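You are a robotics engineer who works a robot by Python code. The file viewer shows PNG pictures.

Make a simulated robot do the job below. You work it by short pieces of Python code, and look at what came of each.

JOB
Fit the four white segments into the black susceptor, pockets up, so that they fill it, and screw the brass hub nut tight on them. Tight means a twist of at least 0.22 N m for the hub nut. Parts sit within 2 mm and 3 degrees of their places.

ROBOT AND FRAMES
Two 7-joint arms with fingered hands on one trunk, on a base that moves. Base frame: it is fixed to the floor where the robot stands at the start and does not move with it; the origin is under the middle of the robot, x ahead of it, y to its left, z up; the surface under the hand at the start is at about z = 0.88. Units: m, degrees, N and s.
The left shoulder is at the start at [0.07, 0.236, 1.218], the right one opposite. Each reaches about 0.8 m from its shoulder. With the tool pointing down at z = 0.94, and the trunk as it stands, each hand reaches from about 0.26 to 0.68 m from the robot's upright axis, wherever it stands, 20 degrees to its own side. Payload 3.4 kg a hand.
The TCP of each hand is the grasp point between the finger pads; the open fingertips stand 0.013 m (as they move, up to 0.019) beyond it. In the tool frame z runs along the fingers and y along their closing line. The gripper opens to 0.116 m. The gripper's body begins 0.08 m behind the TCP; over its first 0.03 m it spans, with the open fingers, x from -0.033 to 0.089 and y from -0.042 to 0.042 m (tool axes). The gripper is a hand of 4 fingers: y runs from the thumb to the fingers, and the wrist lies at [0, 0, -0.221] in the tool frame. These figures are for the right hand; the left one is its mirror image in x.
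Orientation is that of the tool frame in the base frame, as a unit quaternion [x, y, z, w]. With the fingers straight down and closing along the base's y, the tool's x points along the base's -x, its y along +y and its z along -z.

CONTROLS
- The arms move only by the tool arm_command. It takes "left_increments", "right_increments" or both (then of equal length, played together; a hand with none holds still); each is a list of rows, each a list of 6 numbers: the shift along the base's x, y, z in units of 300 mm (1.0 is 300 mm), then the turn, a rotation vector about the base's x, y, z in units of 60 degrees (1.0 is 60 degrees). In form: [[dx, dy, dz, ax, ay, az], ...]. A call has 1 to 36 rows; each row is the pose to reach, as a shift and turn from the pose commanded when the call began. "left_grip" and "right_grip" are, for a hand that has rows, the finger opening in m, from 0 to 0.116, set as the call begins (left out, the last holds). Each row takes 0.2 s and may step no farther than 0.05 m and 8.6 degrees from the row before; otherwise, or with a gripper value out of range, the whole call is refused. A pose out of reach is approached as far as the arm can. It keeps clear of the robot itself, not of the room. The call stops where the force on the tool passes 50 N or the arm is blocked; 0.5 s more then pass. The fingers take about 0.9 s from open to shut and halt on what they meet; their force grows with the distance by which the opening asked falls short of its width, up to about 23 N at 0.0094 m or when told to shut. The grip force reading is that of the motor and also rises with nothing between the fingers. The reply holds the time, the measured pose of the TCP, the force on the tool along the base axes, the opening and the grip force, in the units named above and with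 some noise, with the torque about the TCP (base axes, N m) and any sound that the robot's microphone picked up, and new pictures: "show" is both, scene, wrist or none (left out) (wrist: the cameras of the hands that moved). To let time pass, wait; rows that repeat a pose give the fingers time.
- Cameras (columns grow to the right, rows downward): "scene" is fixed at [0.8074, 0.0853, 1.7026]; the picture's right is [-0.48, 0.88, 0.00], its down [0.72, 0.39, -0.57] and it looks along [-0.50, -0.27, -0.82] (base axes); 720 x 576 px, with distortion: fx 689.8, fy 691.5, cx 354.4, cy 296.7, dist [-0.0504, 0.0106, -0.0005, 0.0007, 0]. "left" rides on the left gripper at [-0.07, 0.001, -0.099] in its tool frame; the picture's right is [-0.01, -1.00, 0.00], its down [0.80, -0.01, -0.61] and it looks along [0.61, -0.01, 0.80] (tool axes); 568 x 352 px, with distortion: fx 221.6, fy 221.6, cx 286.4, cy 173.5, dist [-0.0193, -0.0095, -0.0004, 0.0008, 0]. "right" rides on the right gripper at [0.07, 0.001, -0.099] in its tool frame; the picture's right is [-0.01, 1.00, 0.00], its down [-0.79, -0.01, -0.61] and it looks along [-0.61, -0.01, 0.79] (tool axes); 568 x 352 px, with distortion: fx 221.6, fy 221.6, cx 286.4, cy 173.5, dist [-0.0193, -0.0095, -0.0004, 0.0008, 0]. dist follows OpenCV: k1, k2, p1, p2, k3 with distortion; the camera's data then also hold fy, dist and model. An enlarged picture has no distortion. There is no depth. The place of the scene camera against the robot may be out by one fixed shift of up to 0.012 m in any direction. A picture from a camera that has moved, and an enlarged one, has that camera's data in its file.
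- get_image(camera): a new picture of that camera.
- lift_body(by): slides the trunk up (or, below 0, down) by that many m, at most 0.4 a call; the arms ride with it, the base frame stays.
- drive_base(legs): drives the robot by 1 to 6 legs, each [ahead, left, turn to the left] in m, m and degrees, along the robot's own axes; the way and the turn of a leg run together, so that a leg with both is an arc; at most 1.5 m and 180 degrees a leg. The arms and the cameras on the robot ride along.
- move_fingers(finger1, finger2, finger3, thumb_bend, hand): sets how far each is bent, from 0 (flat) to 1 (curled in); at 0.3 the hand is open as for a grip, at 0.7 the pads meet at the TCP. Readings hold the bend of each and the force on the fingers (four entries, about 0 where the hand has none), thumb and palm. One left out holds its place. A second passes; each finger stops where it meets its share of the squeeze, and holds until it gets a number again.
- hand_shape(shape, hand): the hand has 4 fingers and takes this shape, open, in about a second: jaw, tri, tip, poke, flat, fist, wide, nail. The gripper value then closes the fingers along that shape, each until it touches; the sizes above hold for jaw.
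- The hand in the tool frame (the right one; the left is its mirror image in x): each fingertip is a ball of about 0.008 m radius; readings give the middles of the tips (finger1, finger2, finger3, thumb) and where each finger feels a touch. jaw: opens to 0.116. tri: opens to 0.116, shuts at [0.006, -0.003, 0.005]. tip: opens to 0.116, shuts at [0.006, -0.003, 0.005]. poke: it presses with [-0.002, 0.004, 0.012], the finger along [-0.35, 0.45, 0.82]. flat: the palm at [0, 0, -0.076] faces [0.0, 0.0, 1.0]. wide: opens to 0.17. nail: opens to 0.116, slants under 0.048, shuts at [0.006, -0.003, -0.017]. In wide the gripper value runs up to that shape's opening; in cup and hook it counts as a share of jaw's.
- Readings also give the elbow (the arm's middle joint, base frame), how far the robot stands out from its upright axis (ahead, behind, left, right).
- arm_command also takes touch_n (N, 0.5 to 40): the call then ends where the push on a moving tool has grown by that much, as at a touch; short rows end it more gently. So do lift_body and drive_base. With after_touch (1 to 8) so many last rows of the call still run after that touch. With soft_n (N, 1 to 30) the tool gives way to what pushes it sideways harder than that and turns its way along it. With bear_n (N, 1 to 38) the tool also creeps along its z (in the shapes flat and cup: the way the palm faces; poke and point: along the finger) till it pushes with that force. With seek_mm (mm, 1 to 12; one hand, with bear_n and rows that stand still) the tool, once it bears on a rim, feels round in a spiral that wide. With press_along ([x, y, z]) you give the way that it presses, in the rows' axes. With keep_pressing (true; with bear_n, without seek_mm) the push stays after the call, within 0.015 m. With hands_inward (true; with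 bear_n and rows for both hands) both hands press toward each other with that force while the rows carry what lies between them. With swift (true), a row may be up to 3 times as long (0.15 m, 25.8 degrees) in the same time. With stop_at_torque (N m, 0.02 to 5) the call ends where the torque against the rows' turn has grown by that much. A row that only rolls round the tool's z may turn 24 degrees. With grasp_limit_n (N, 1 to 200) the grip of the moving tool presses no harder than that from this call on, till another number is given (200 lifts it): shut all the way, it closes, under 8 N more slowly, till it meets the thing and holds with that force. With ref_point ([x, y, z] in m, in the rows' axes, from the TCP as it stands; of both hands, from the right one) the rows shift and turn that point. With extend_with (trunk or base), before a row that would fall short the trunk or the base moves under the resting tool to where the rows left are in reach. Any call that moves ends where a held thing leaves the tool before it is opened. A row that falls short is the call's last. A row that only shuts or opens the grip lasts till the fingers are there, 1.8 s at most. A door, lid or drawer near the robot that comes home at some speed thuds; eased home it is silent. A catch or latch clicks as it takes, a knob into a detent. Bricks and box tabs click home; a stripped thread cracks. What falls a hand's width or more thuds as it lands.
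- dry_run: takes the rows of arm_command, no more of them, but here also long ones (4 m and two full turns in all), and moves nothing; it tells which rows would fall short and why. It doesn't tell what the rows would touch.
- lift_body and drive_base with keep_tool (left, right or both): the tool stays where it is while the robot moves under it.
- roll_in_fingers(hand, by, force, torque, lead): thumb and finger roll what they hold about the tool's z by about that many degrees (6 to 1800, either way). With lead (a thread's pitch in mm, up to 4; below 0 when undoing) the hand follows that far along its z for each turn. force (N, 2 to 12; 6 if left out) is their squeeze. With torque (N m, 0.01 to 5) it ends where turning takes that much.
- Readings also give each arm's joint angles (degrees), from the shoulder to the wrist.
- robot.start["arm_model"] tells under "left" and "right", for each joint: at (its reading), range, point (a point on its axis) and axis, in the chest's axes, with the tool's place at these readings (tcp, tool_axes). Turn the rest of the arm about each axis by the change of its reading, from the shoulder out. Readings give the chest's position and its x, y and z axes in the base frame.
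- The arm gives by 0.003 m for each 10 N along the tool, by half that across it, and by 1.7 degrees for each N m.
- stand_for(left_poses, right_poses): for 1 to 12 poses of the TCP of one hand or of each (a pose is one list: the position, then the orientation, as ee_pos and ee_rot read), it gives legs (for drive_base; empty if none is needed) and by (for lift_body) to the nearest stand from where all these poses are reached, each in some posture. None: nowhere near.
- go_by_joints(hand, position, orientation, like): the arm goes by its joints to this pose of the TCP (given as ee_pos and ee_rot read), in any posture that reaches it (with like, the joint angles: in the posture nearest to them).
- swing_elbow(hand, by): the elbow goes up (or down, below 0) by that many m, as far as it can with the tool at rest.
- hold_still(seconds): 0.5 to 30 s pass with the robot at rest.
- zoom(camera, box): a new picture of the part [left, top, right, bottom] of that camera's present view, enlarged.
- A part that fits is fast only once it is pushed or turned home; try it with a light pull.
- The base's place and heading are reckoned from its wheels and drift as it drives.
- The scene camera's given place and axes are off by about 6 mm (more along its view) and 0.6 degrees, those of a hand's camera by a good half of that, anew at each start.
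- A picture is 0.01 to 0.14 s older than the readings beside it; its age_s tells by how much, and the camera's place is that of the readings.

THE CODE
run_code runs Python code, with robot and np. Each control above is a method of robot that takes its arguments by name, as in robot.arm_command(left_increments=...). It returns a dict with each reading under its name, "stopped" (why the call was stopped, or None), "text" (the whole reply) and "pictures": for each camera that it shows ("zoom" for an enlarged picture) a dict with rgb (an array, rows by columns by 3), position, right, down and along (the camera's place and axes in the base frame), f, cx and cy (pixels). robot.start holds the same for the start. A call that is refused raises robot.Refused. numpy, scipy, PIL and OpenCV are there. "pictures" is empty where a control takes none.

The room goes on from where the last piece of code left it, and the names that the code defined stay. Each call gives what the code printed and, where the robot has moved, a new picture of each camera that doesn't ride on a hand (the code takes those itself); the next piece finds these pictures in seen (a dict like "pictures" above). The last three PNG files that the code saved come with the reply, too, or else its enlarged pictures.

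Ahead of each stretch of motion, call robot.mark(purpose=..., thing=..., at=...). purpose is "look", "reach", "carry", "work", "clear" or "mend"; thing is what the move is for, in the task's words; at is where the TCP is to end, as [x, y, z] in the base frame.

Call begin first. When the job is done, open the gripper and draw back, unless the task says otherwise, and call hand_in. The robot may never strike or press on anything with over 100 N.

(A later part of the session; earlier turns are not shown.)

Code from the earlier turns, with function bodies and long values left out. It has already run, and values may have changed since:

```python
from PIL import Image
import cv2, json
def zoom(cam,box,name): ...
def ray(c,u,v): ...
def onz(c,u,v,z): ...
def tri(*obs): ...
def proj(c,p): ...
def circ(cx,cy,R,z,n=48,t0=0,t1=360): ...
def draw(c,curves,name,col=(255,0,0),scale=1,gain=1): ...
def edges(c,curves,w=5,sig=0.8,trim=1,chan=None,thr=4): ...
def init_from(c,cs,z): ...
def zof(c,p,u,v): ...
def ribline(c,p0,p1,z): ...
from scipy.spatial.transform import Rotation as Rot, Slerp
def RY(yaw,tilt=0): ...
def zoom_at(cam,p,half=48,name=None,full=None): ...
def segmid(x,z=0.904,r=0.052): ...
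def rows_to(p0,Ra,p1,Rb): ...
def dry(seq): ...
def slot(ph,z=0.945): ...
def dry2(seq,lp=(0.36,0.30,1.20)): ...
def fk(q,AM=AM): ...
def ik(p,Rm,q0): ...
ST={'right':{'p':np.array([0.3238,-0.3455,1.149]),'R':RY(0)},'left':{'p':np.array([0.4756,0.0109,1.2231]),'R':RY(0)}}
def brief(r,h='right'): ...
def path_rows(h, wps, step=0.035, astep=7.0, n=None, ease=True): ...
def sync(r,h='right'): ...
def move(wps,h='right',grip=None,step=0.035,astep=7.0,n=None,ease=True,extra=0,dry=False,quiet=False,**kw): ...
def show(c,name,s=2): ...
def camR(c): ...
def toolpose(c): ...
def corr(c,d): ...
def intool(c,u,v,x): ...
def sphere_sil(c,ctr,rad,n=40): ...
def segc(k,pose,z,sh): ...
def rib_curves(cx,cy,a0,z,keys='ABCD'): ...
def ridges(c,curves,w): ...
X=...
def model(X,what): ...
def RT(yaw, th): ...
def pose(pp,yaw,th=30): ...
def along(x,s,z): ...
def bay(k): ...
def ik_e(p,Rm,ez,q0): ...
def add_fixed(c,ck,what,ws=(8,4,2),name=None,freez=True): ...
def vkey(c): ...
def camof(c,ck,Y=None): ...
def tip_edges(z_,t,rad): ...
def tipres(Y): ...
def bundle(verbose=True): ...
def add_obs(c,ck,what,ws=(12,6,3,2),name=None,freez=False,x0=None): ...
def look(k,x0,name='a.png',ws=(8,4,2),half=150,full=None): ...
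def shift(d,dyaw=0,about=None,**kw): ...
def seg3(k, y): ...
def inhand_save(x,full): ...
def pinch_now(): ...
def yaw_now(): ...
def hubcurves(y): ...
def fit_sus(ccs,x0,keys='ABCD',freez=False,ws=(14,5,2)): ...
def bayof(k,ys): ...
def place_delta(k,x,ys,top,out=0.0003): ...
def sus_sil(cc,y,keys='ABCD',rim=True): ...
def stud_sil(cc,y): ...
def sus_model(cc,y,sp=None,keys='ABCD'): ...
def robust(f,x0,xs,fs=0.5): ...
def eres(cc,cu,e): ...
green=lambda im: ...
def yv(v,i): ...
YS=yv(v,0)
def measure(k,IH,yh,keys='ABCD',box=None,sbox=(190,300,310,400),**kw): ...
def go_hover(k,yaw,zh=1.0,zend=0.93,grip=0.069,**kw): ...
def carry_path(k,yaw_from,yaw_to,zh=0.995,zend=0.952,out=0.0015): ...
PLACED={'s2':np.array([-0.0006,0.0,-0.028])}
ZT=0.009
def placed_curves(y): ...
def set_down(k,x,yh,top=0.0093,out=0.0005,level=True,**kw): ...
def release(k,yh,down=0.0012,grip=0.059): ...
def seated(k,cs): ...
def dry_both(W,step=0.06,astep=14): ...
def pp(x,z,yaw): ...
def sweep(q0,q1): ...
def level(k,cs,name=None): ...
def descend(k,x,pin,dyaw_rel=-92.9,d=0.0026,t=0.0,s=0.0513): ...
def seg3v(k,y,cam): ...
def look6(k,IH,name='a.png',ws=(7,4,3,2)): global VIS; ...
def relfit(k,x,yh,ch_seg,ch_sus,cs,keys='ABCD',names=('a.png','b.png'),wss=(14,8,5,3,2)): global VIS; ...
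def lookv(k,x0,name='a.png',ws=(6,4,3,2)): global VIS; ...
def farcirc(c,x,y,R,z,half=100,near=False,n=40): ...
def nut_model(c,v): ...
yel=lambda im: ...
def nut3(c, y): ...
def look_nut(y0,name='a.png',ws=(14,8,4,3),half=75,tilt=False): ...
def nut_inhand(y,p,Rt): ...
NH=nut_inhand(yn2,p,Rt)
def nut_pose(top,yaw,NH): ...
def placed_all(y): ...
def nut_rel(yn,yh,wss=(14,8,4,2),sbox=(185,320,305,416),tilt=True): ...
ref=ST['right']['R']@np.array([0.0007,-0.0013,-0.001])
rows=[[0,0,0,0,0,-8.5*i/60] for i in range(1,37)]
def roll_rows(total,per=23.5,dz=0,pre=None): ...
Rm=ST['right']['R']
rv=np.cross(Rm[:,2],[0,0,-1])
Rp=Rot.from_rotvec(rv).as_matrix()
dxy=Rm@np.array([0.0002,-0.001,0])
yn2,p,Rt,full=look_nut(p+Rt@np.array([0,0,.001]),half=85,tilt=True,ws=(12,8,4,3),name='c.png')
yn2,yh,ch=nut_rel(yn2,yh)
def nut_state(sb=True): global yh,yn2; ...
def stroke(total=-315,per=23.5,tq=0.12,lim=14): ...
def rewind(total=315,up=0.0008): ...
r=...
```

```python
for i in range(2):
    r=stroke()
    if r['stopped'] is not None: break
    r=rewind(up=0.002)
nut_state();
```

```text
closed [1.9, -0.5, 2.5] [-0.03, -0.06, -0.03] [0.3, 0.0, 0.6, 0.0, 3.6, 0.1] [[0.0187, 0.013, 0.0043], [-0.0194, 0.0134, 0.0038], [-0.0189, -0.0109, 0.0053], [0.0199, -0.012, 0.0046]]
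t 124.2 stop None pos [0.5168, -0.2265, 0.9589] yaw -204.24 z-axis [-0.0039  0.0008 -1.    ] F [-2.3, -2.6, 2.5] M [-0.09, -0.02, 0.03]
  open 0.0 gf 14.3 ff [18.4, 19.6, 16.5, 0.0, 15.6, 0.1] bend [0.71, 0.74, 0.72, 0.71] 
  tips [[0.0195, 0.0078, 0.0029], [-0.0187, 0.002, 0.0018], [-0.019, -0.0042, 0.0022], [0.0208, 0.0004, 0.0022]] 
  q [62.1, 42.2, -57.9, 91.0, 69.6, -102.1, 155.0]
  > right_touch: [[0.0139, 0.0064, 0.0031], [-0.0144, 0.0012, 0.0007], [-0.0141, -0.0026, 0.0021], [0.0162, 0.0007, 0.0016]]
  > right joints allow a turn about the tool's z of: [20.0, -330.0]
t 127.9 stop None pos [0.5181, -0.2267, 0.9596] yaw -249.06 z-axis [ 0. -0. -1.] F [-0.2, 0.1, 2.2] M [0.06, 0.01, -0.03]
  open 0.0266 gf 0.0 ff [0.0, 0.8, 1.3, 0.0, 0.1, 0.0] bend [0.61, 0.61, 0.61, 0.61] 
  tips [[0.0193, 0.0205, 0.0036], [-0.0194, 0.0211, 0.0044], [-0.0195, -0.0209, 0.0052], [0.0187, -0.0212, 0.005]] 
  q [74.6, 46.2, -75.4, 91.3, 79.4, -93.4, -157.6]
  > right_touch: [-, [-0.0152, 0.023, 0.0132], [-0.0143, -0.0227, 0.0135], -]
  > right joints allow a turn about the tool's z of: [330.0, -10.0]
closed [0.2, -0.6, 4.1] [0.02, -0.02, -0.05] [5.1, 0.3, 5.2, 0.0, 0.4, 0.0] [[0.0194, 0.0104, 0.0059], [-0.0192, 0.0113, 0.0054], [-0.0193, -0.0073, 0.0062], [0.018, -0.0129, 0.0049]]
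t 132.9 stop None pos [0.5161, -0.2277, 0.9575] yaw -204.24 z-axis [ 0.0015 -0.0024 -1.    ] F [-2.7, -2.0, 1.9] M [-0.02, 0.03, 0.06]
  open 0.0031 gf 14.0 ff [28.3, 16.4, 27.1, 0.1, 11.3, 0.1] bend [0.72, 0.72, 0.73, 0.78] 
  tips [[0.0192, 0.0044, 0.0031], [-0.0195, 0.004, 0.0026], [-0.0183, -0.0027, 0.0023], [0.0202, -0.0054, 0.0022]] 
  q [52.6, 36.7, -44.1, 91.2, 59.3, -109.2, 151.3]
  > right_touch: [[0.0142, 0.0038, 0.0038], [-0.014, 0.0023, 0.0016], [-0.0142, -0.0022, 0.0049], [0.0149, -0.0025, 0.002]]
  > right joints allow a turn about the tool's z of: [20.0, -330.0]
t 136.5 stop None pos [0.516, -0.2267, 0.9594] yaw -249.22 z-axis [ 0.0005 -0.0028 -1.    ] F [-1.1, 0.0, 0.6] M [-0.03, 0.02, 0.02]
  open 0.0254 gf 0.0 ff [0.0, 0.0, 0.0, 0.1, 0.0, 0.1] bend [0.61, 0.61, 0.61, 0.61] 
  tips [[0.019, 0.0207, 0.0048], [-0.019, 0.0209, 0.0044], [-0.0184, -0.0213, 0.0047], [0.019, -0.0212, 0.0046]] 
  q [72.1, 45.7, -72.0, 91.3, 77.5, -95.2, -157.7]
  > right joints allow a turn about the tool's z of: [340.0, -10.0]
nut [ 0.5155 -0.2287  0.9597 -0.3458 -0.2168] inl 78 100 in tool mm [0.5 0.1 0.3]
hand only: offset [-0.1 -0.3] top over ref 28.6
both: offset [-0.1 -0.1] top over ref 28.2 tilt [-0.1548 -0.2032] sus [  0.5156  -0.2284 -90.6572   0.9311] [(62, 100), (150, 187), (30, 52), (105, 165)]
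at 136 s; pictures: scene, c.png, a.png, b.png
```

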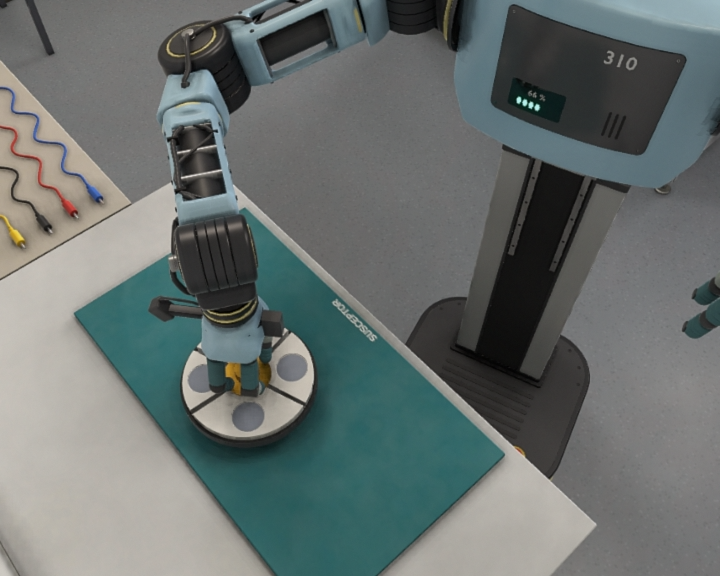

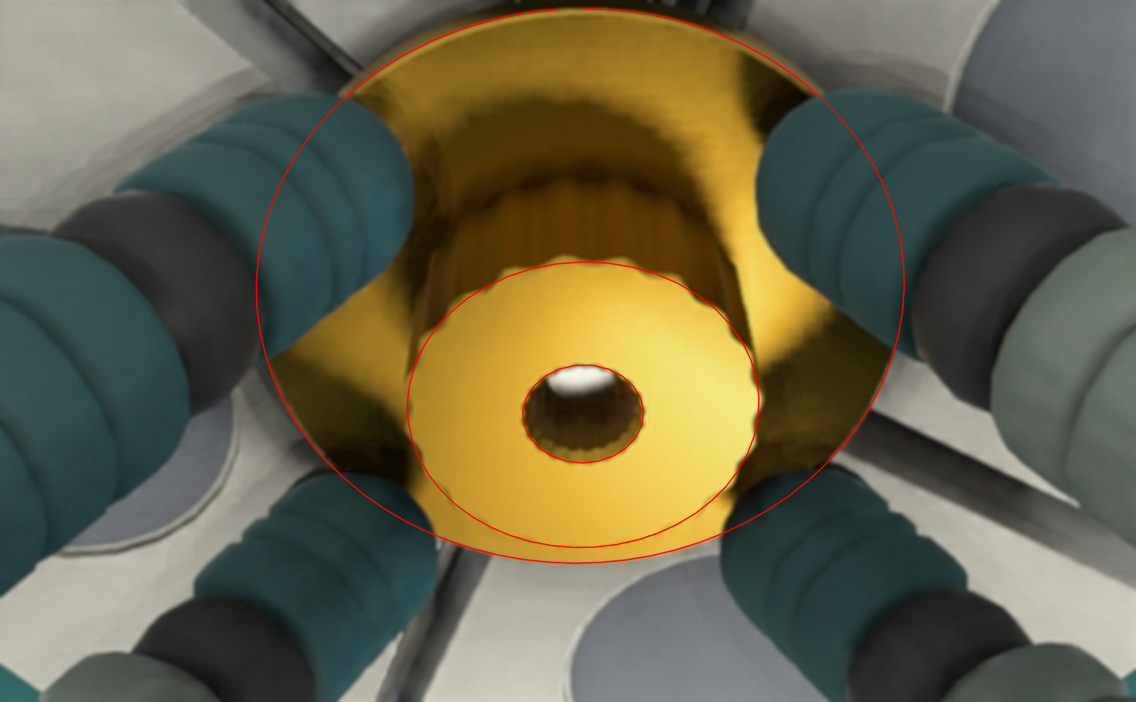

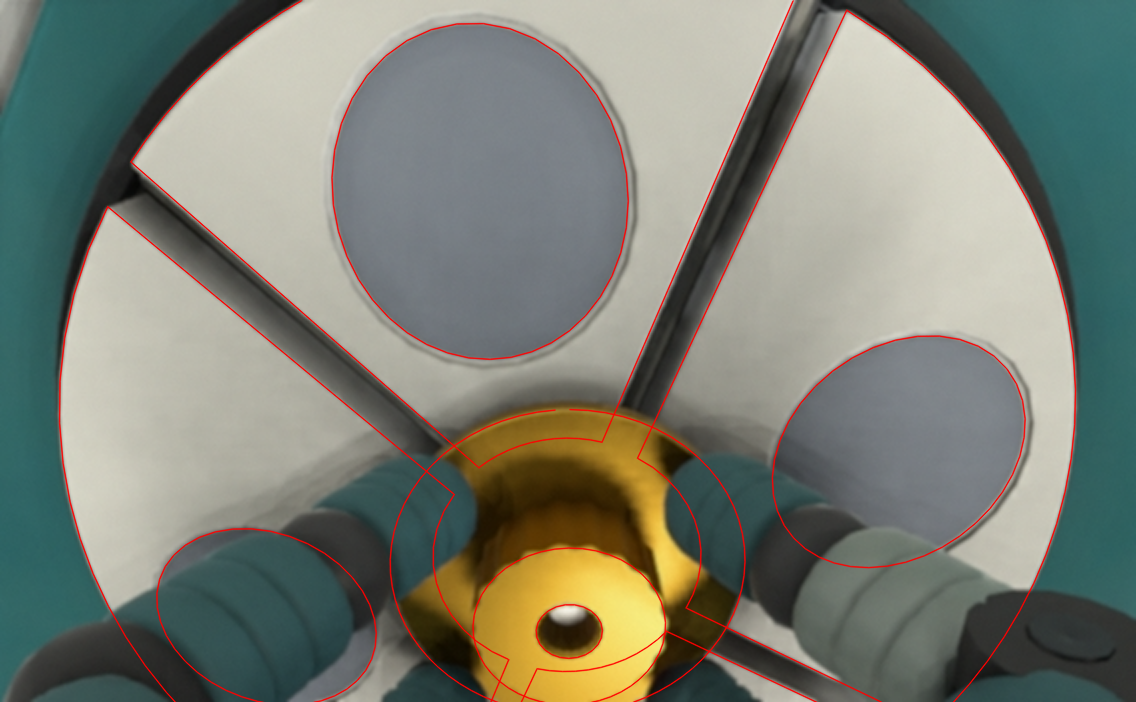

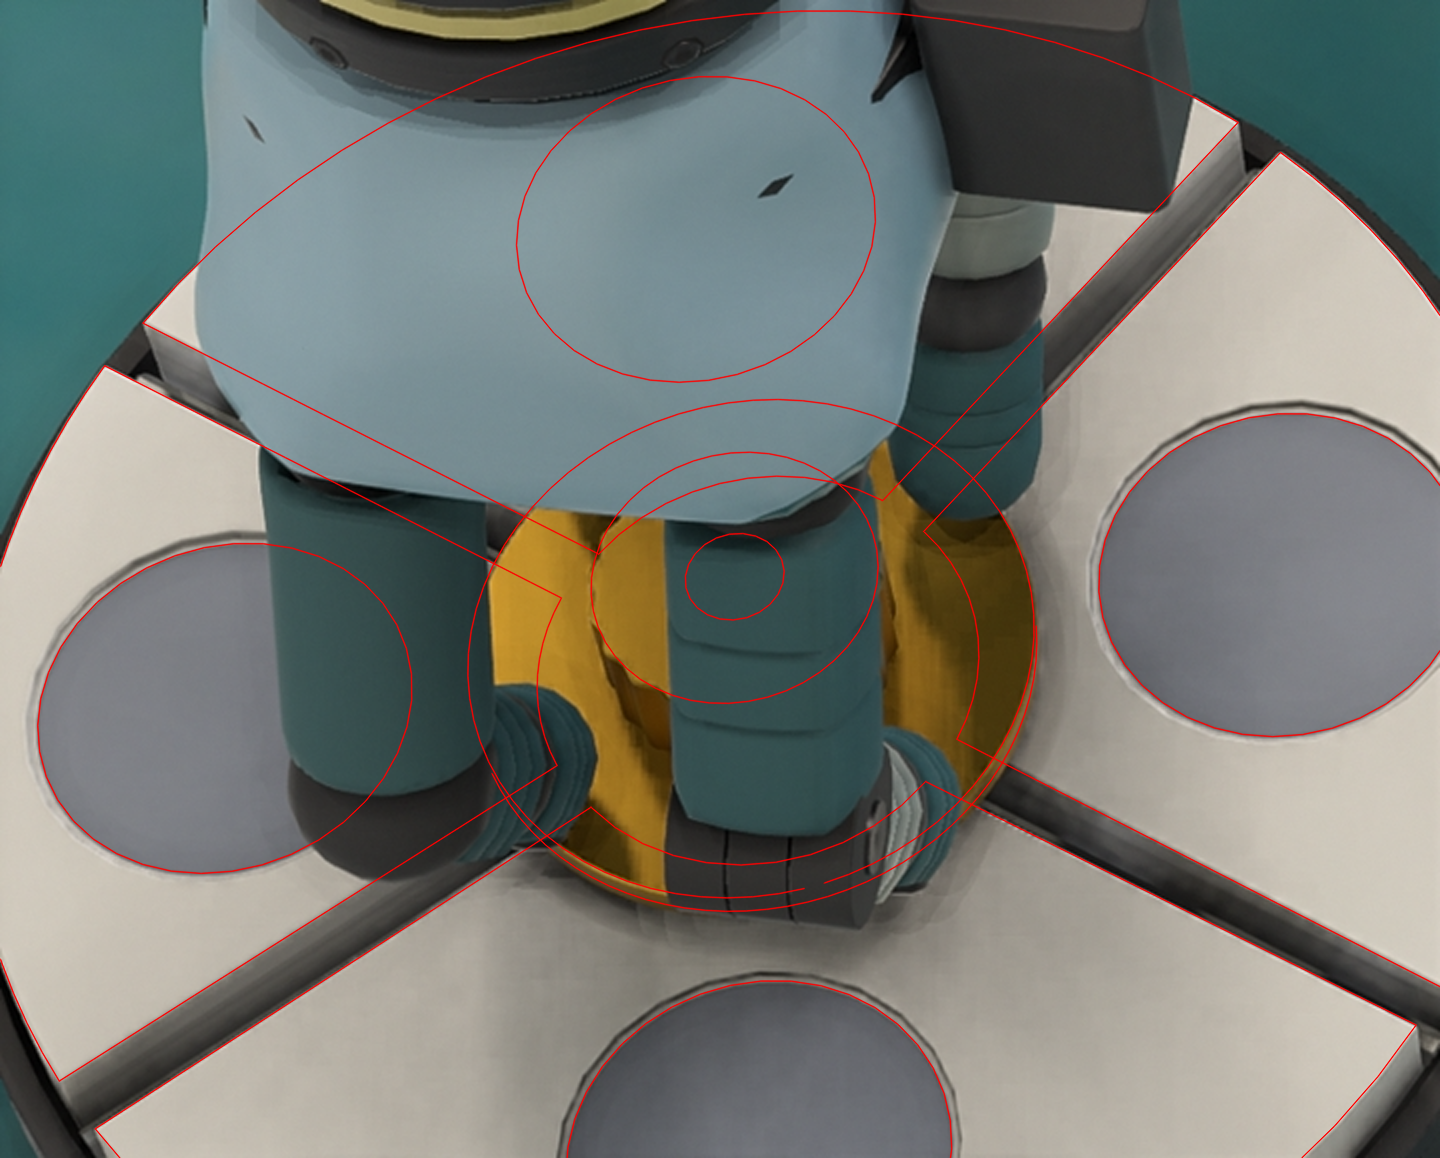

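```python
r=stroke(total=-312,per=9,tq=0.15)
```

```text
closed [0.0, 0.1, 0.2] [0.03, 0.0, -0.05] [9.2, 7.6, 10.2, 0.1, 10.8, 0.0] [[0.0191, 0.0098, 0.0041], [-0.0189, 0.0071, 0.0034], [-0.0196, -0.0075, 0.004], [0.0203, -0.0034, 0.0026]]
t 145.4 stop stopped in row 35 (right hand): the torque grew by the amount asked; the commanded pose is now the measured one pos [0.5156, -0.2284, 0.9582] yaw -180.92 z-axis [ 0.004  0.004 -1.   ] F [0.3, -2.1, 3.1] M [-0.04, -0.06, 0.06]
  open 0.0 gf 13.9 ff [34.7, 18.6, 18.8, 0.0, 0.0, 0.1] bend [0.71, 0.73, 0.72, 0.71] 
  tips [[0.02, 0.0056, 0.0043], [-0.0187, 0.0021, 0.003], [-0.0187, -0.0043, 0.0033], [0.0208, 0.0001, 0.0015]] 
  q [50.3, 35.1, -40.4, 91.6, 56.6, -110.9, 126.9]
  > right_touch: [[0.0159, 0.0044, 0.0053], [-0.0141, 0.0, 0.0027], [-0.014, -0.0019, 0.0023], -]
  > right joints allow a turn about the tool's z of: [50.0, -300.0]
  > stopped in row 35 (right hand): the torque grew by the amount asked; the commanded pose is now the measured one
at 145 s; pictures: scene
```

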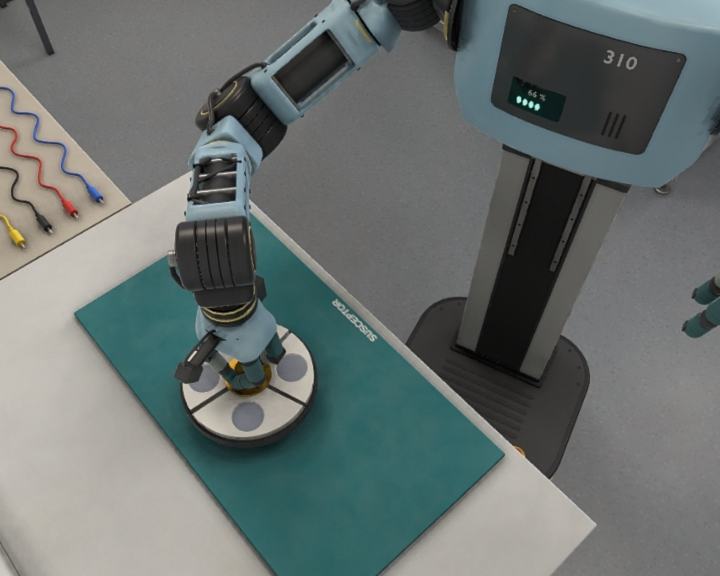

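```python
nut_state()
if yn2[2]-yh[3]<0.0278:
    y_before=yaw_now()
    r=robot.arm_command(right_increments=roll_rows(-42,1.5),stop_at_torque=0.28);brief(r);sync(r)
    print('turned',(yaw_now()-y_before+180)%360-180)
```

```text
nut [ 0.5157 -0.23    0.9581  0.2994 -0.9811] inl 46 66 in tool mm [ 0.2 -0.2 -0.3]
hand only: offset [-0.3 -0.3] top over ref 27.3
both: offset [-0.4 -0.2] top over ref 27.0 tilt [ 0.3916 -0.6231] sus [  0.516   -0.2297 -90.9399   0.9307] [(34, 67), (121, 173), (44, 67), (60, 155)]
t 148.9 stop stopped in row 9 (right hand): the torque grew by the amount asked; the commanded pose is now the measured one pos [0.5155, -0.2272, 0.958] yaw -191.93 z-axis [-0.0002 -0.002  -1.    ] F [-0.4, 0.2, 2.6] M [-0.01, 0.01, 0.25]
  open 0.0 gf 13.9 ff [38.4, 0.0, 42.1, 0.1, 0.1, 0.0] bend [0.71, 0.71, 0.73, 0.71] 
  tips [[0.02, 0.0056, 0.0043], [-0.019, 0.0046, 0.0037], [-0.0186, -0.0009, 0.0021], [0.0208, -0.0006, 0.0019]] 
  q [56.5, 39.6, -50.0, 91.4, 64.1, -106.0, 141.0]
  > right_touch: [[0.0162, 0.0047, 0.0041], -, [-0.0154, -0.0009, 0.0025], -]
  > right joints allow a turn about the tool's z of: [30.0, -310.0]
  > stopped in row 9 (right hand): the torque grew by the amount asked; the commanded pose is now the measured one
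turned -11.01783244710478
at 149 s; pictures: scene, c.png, a.png, b.png
```

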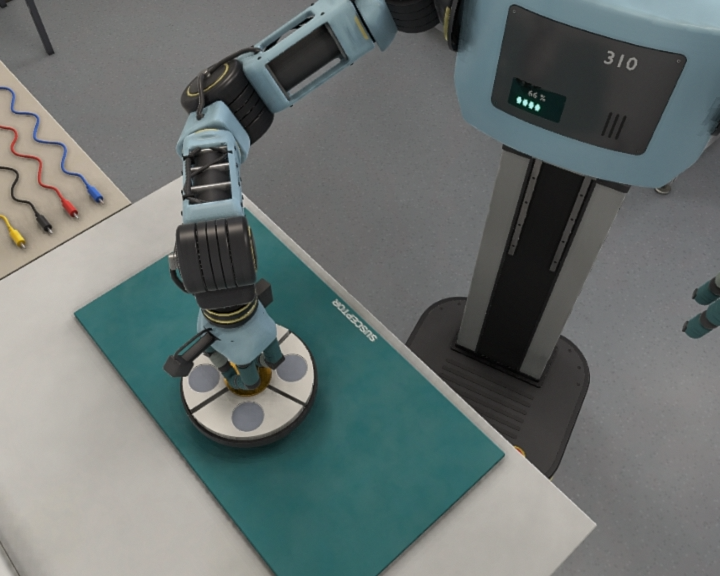

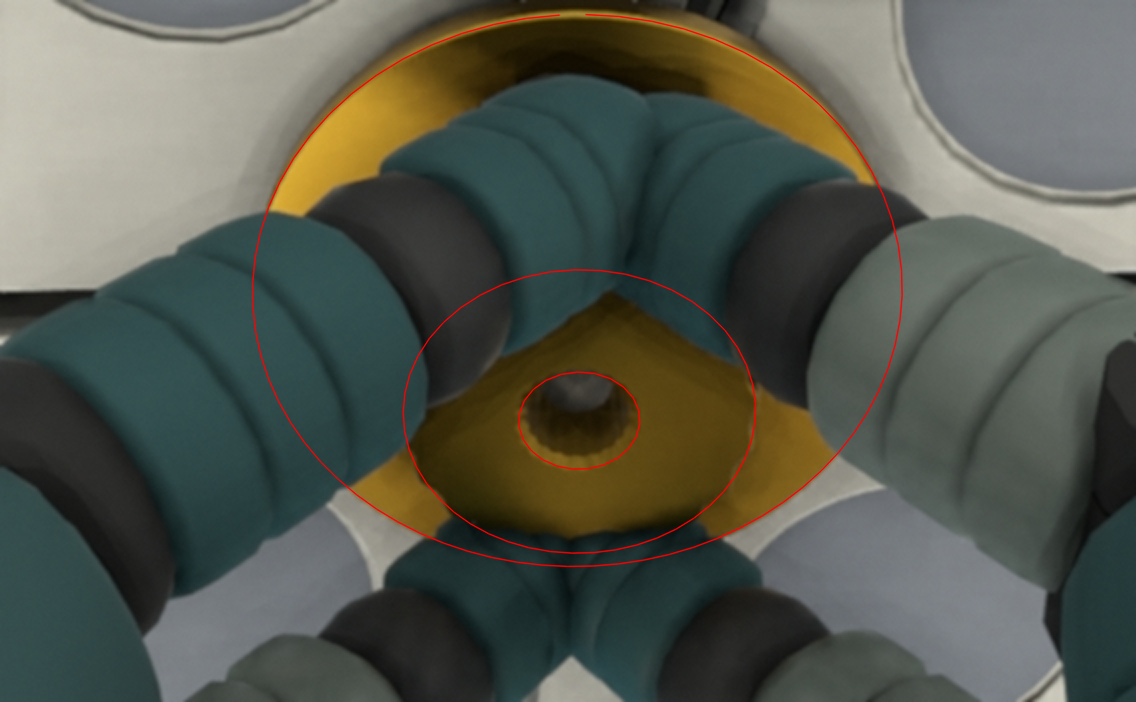

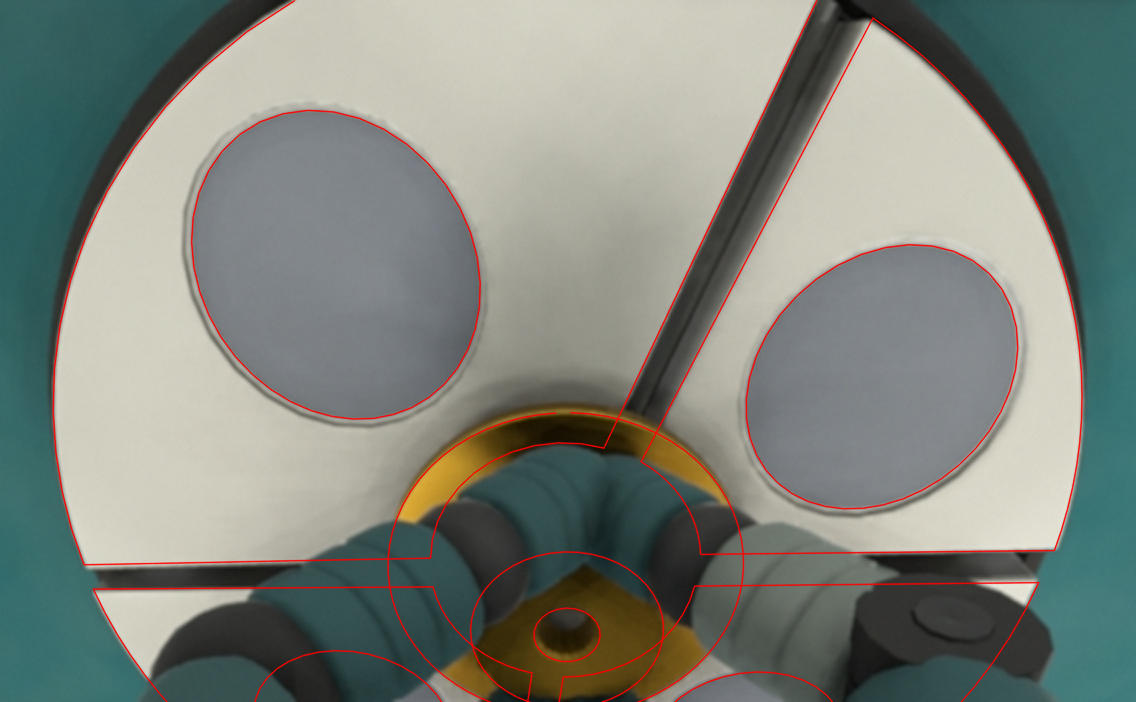

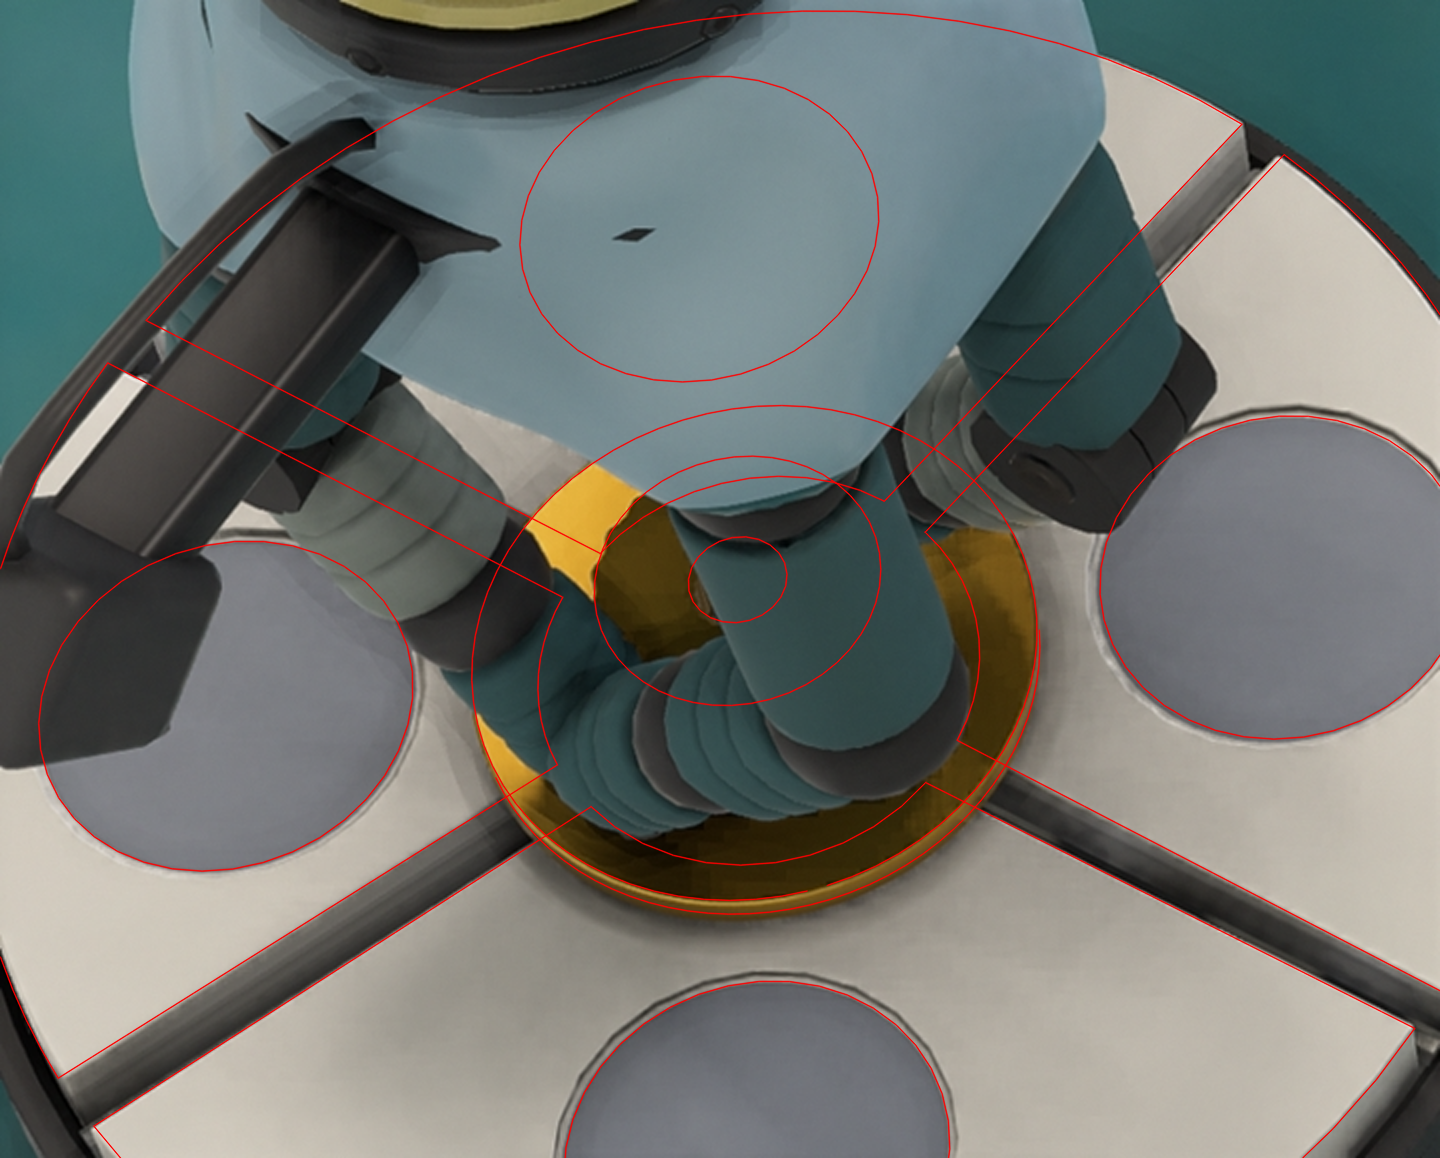

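```python
y_before=yaw_now()
r=robot.arm_command(right_increments=roll_rows(-9,0.9),stop_at_torque=0.13);brief(r);sync(r)
print('turned',(yaw_now()-y_before+180)%360-180)
r=robot.hold_still(seconds=0.5);print(r['right_moment'],r['right_wrist_force']);print([l for l in r['text'].split('\n') if 'mean' in l or 'sound' in l or 'hear' in l])
```

```text
t 150.2 stop stopped in row 4 (right hand): the torque grew by the amount asked; the commanded pose is now the measured one pos [0.5155, -0.2273, 0.9581] yaw -193.33 z-axis [-0.002   0.0002 -1.    ] F [-0.1, 0.6, 1.5] M [0.01, 0.03, 0.19]
  open 0.0 gf 13.8 ff [36.6, 0.0, 40.2, 0.0, 0.0, 0.1] bend [0.71, 0.71, 0.73, 0.71] 
  tips [[0.02, 0.0056, 0.0043], [-0.019, 0.0046, 0.0037], [-0.0186, -0.0009, 0.0021], [0.0208, -0.0006, 0.0019]] 
  q [56.4, 39.4, -49.8, 91.3, 63.9, -106.1, 142.3]
  > right_touch: [[0.016, 0.0045, 0.0045], -, [-0.015, -0.0023, 0.0021], -]
  > right joints allow a turn about the tool's z of: [30.0, -320.0]
  > stopped in row 4 (right hand): the torque grew by the amount asked; the commanded pose is now the measured one
turned -1.3918269574973294
[0.03, 0.0, 0.21] [-0.2, 0.3, 1.6]
['left_mean force: [-0.03, -0.11, -0.09]', 'right_mean force: [-0.77, 0.65, 1.69]']
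at 151 s; pictures: scene
```

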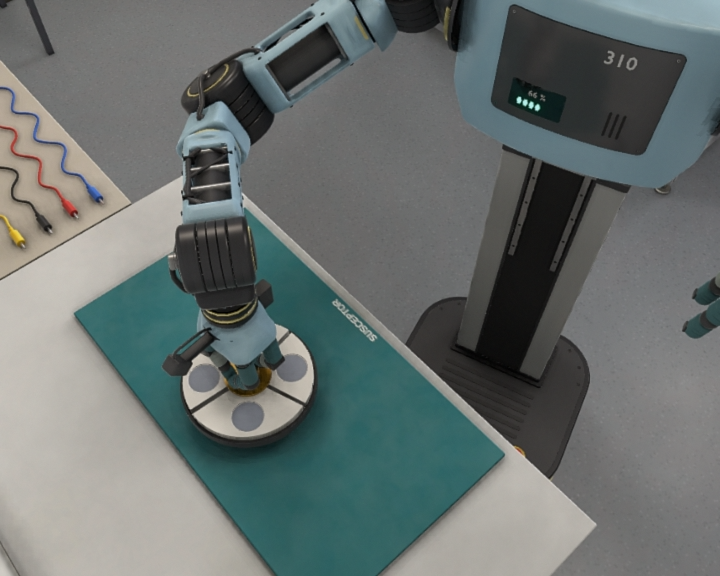

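```python
r=robot.arm_command(right_increments=[[0,0,0,0,0,-a/60] for a in (0.7,1.4,2.0,2.0)]);brief(r);sync(r)
g=robot.zoom(camera='scene',box=[175,310,325,455]);print([k for k in g if 'moment' in k])
cs=corr(g['pictures']['zoom'],X['ds']);draw(cs,placed_all(YS),'a.png',scale=2)
```

```text
t 151.7 stop None pos [0.5155, -0.2273, 0.9581] yaw -194.82 z-axis [-0.002   0.0003 -1.    ] F [-1.1, 0.4, 1.2] M [-0.01, -0.09, 0.37]
  open 0.0 gf 13.6 ff [40.7, 0.0, 46.9, 0.0, 0.1, 0.0] bend [0.71, 0.71, 0.74, 0.71] 
  tips [[0.02, 0.0056, 0.0043], [-0.019, 0.0046, 0.0037], [-0.0186, -0.0009, 0.0021], [0.0208, -0.0006, 0.0019]] 
  q [56.2, 39.3, -49.5, 91.2, 63.8, -106.3, 143.8]
  > right_touch: [[0.0164, 0.0049, 0.0044], -, [-0.015, -0.003, 0.0018], -]
  > right joints allow a turn about the tool's z of: [30.0, -320.0]
[]
at 152 s; pictures: scene, a.png
```

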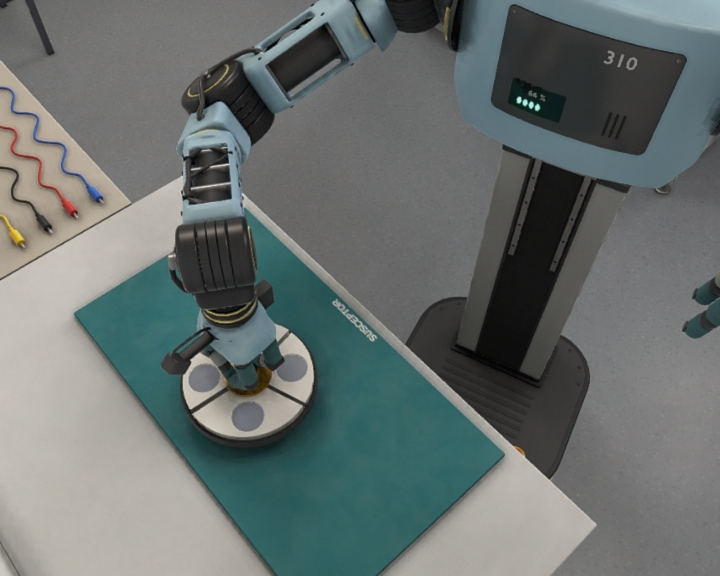

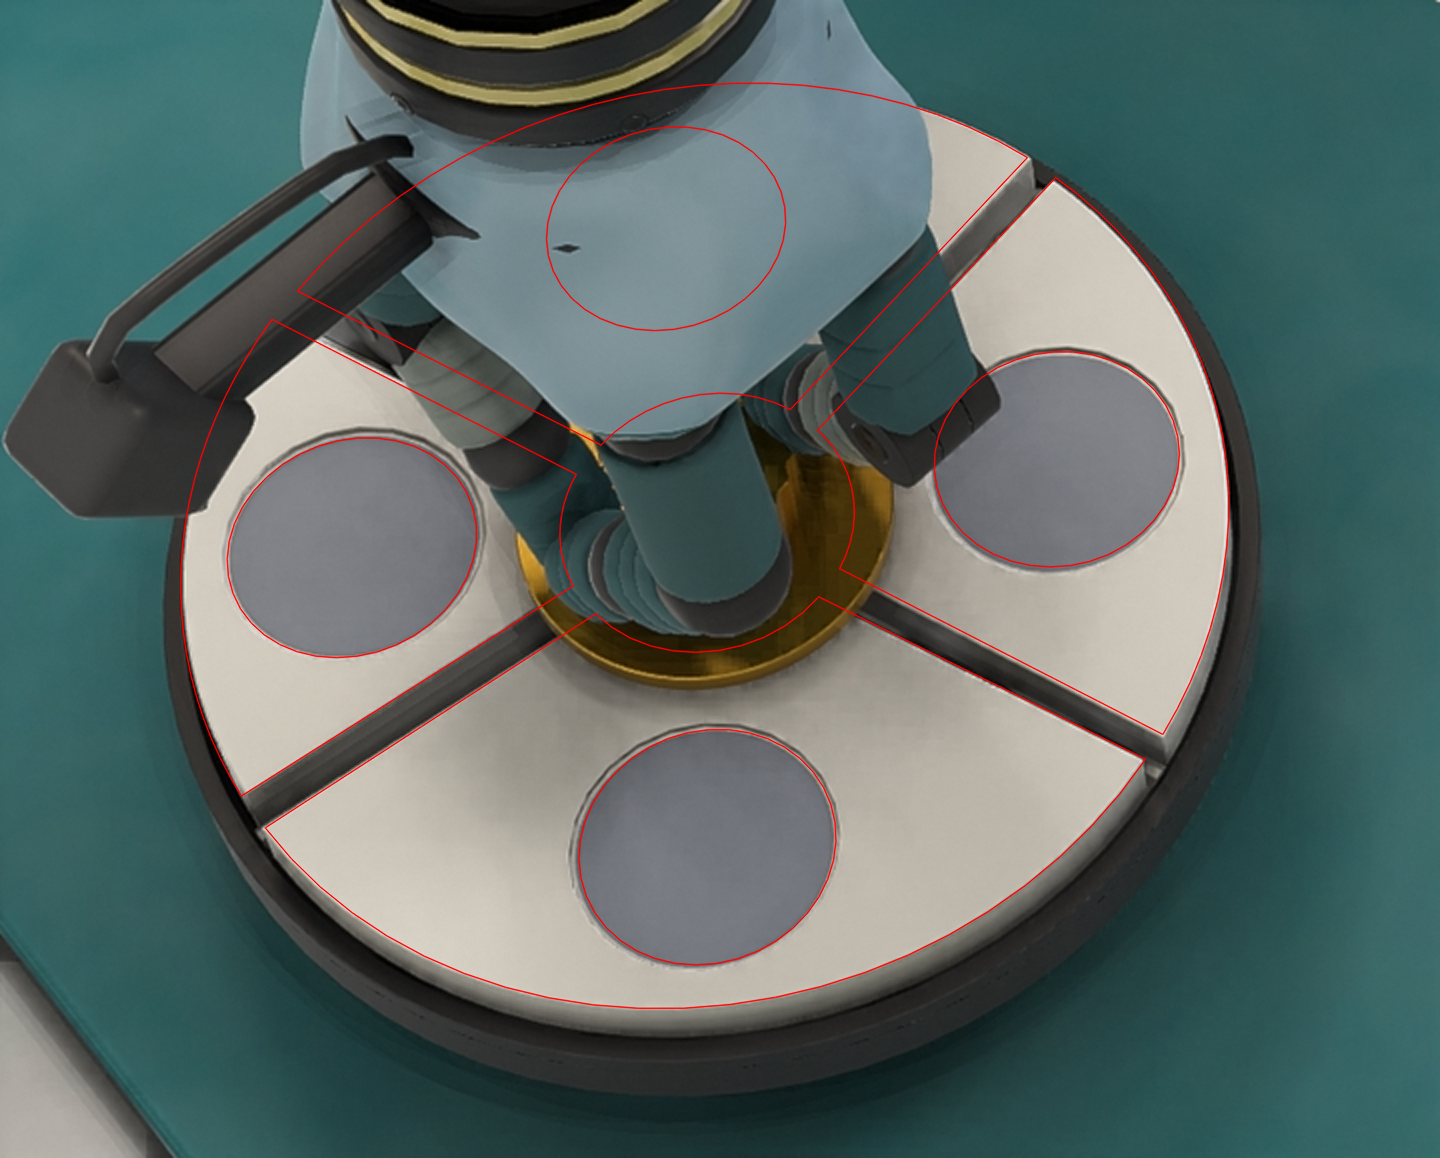

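```python
end=np.array([0.42,-0.36,1.10])
robot.mark(purpose='clear',thing='brass hub nut',at=[float(v) for v in end])
r=robot.arm_command(right_increments=[[0,0,0,0,0,a/60] for a in (1.5,3.0)]);print(r['right_moment'],r['right_finger forces']);sync(r)
def knurl(name):
    full=robot.get_image(camera='right')['pictures']['right'];p,Rt=toolpose(full)
    return zoom_at('right',p,60,name,full)
k0=knurl('a.png')
r=robot.arm_command(right_increments=[[0,0,0.002/0.3,0,0,0]],right_grip=0.05);brief(r);sync(r)
k1=knurl('b.png')
```

```text
[0.03, -0.02, 0.05] [31.9, 0.0, 31.4, 0.0, 0.0, 0.0]
t 153.4 stop None pos [0.5158, -0.227, 0.9597] yaw -193.10 z-axis [-0.004   0.0005 -1.    ] F [0.2, 1.0, -0.8] M [-0.04, 0.01, 0.02]
  open 0.05 gf 0.1 ff [0.1, 0.0, 0.0, 0.1, 0.0, 0.1] bend [0.52, 0.53, 0.52, 0.53] 
  tips [[0.0191, 0.0338, 0.0056], [-0.0189, 0.0333, 0.0052], [-0.0188, -0.0336, 0.0042], [0.0189, -0.0326, 0.005]] 
  q [56.5, 39.4, -49.6, 91.3, 64.0, -106.5, 142.0]
  > right joints allow a turn about the tool's z of: [30.0, -310.0]
at 153 s; pictures: scene, a.png, b.png
```

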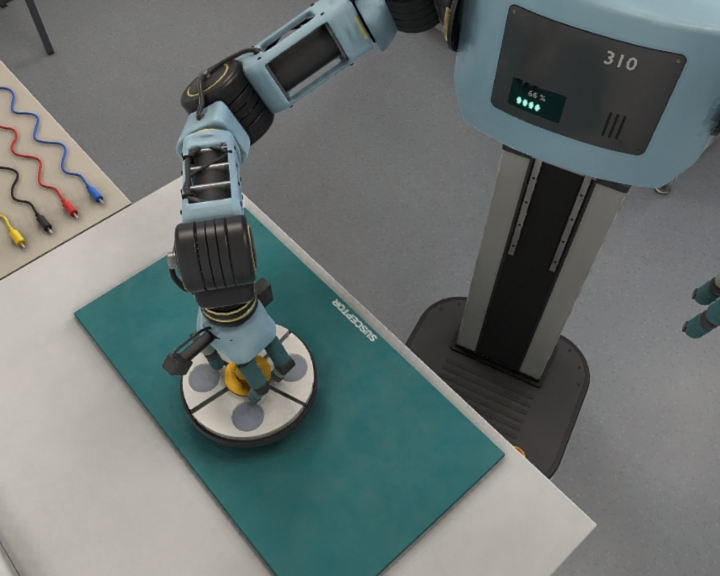

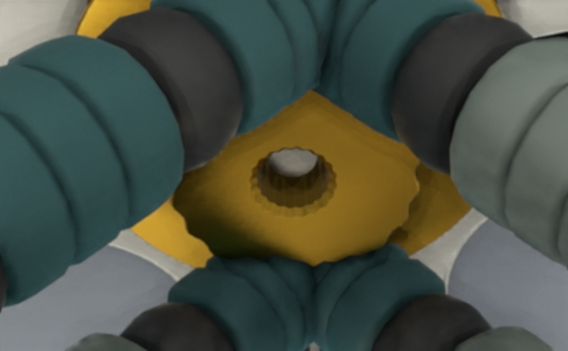

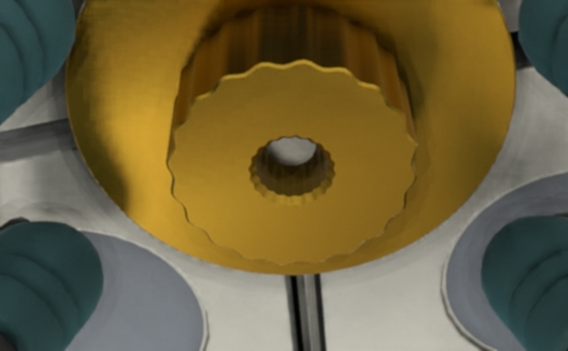

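```python
def rect(c,uv,z):
    cc=corr(c,X['dr']);ctr=onz(cc,*uv,z);g=np.linspace(-.018,.018,540);xx,yy=np.meshgrid(g,-g)
    q=proj(cc,np.c_[xx.ravel()+ctr[0],yy.ravel()+ctr[1],np.full(xx.size,z)])
    im=cv2.remap(c['rgb'],q[:,0].reshape(540,540).astype(np.float32),q[:,1].reshape(540,540).astype(np.float32),cv2.INTER_CUBIC)
    im=np.clip(im*1.5,0,255).astype(np.uint8)
    for a in range(0,360,18):
        t=np.radians(a);cv2.line(im,(int(270+235*np.cos(t)),int(270-235*np.sin(t))),(int(270+260*np.cos(t)),int(270-260*np.sin(t))),(255,0,0),1,cv2.LINE_AA)
    return im
z0=toolpose(k0)[0][2]+0.0003;z1=toolpose(k1)[0][2]-0.0017
Image.fromarray(np.hstack([rect(k0,(293.5,181),z0),rect(k1,(292,169),z1)])).save('a.png')
```

```text
at 153 s; pictures: a.png
```

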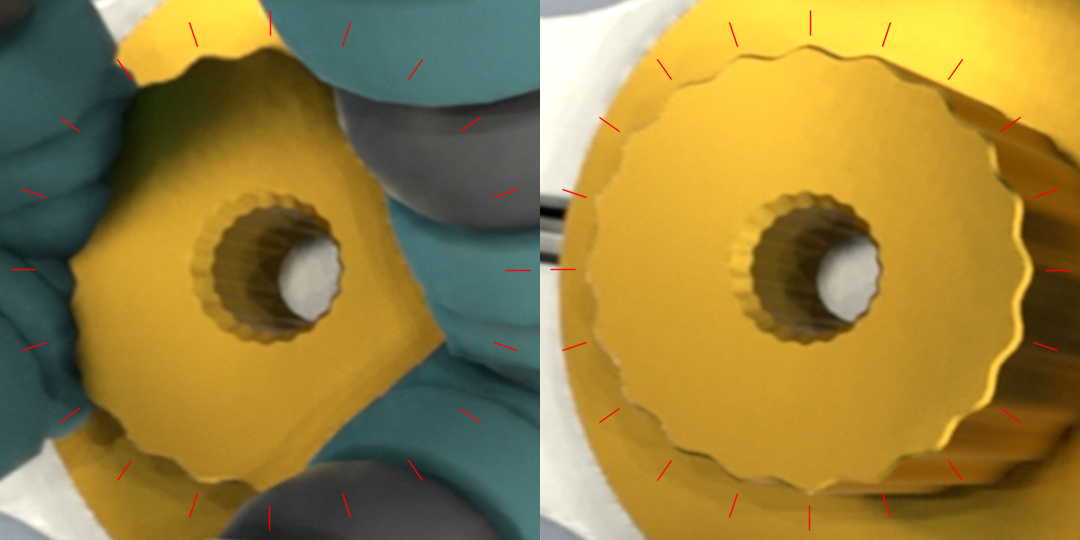

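```python
p=ST['right']['p'];Rm=ST['right']['R']
W=[(p+[0,0,.05],Rm),(np.array([0.47,-0.29,1.06]),Rm),(np.array([0.42,-0.36,1.08]),Rm)]
rows,_,_=path_rows('right',W,0.028,6);dr_=robot.dry_run(right_increments=rows)['text'];print(dr_)
if dr_.startswith('every'):
    robot.mark(purpose='clear',thing='brass hub nut',at=[0.42,-0.36,1.08])
    r=move(W,step=0.028,grip=0.116)
cs=corr(zoom('scene',[175,310,325,455],'a.png'),X['ds'])
for k in PLACED:
    b=bayof(k,YS);x=b+PLACED[k];sg=np.array([.001,.001,1])
    mk=lambda v:segc(k,v,YS[3]+ZT,X['sh'])+[circ(*along(v,0.0543,0)[:2],0.01915,YS[3]+ZT-0.0005,n=40)]
    for w in (4,3,2):
        e=edges(cs,mk(x),w=w);x=robust(lambda v:eres(cs,mk(v),e),x,sg).x
    print(k,'middle off mm',np.round(1000*(along(x,.052,0)-along(b,.052,0))[:2],1),'turn %.2f'%(x[2]-b[2]))
zoom('scene',[215,350,283,404],'b.png');
```

```text
every row is in reach
right fingertips at the last pose, as now bent (base frame): [[0.431, -0.398, 1.075], [0.394, -0.39, 1.075], [0.409, -0.323, 1.076], [0.446, -0.333, 1.075]]
t 156.0 stop None pos [0.4198, -0.3599, 1.0798] yaw -192.97 z-axis [-0.0018  0.0022 -1.    ] F [0.2, 0.2, 0.7] M [0.02, 0.01, 0.0]
  open 0.116 gf 0.0 ff [0.1, 0.0, 0.0, 0.0, 0.0, 0.0] bend [0.3, 0.3, 0.3, 0.24] 
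  tips [[0.0188, 0.0658, 0.006], [-0.0191, 0.0658, 0.0054], [-0.019, -0.0662, 0.0056], [0.0175, -0.0653, 0.0051]] 
  q [74.5, 75.6, -56.7, 109.6, 92.6, -108.5, 136.3]
  > right joints allow a turn about the tool's z of: [30.0, -300.0]
a.png (579, 720, 3) 2738.5 777.0 -52.8
s2 middle off mm [-0.7  0.7] turn 0.02
s1b middle off mm [0.4 0.7] turn -0.05
s3 middle off mm [-0.2 -0.3] turn 0.19
s4 middle off mm [0.3 0.4] turn 0.56
b.png (579, 720, 3) 7249.2 1471.0 -554.8
at 156 s; pictures: scene, a.png, b.png
```

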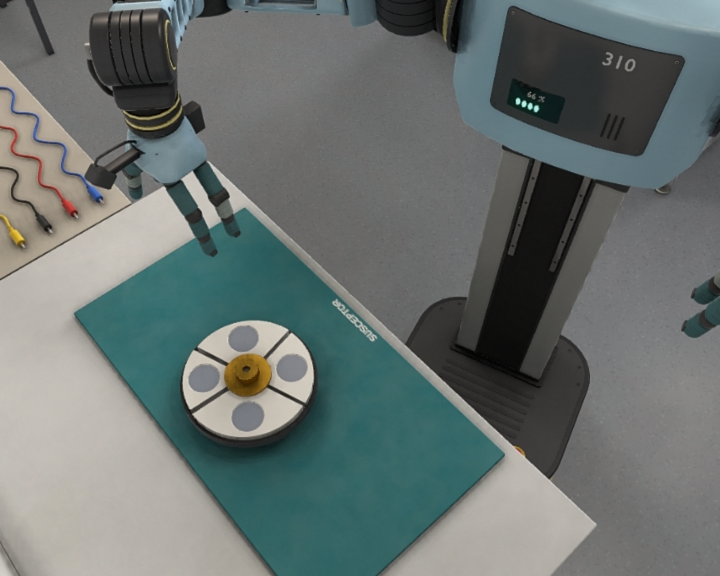

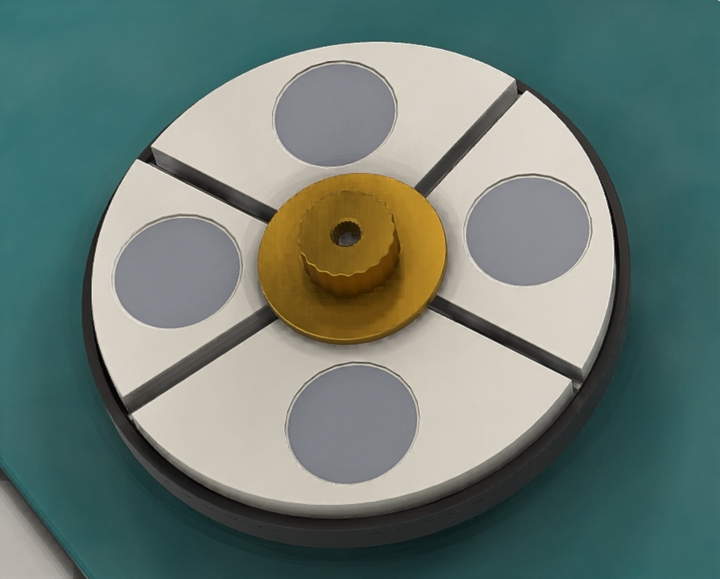

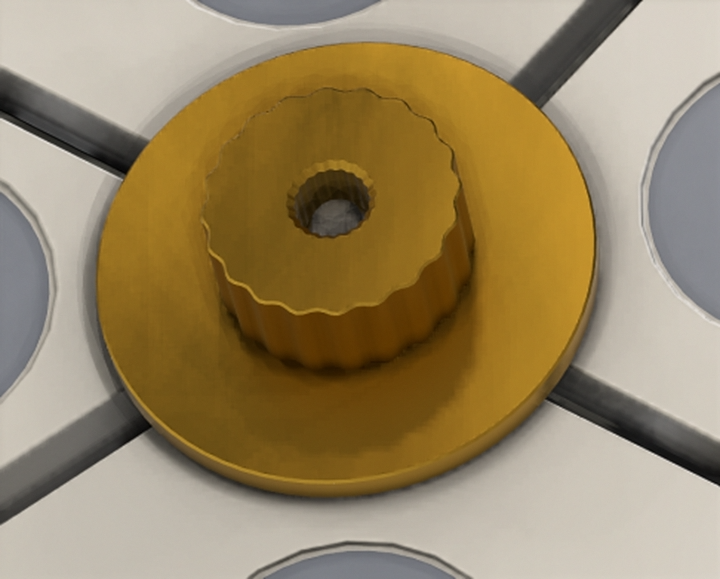

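Request:
hand_in()

```text
Handed in.
```

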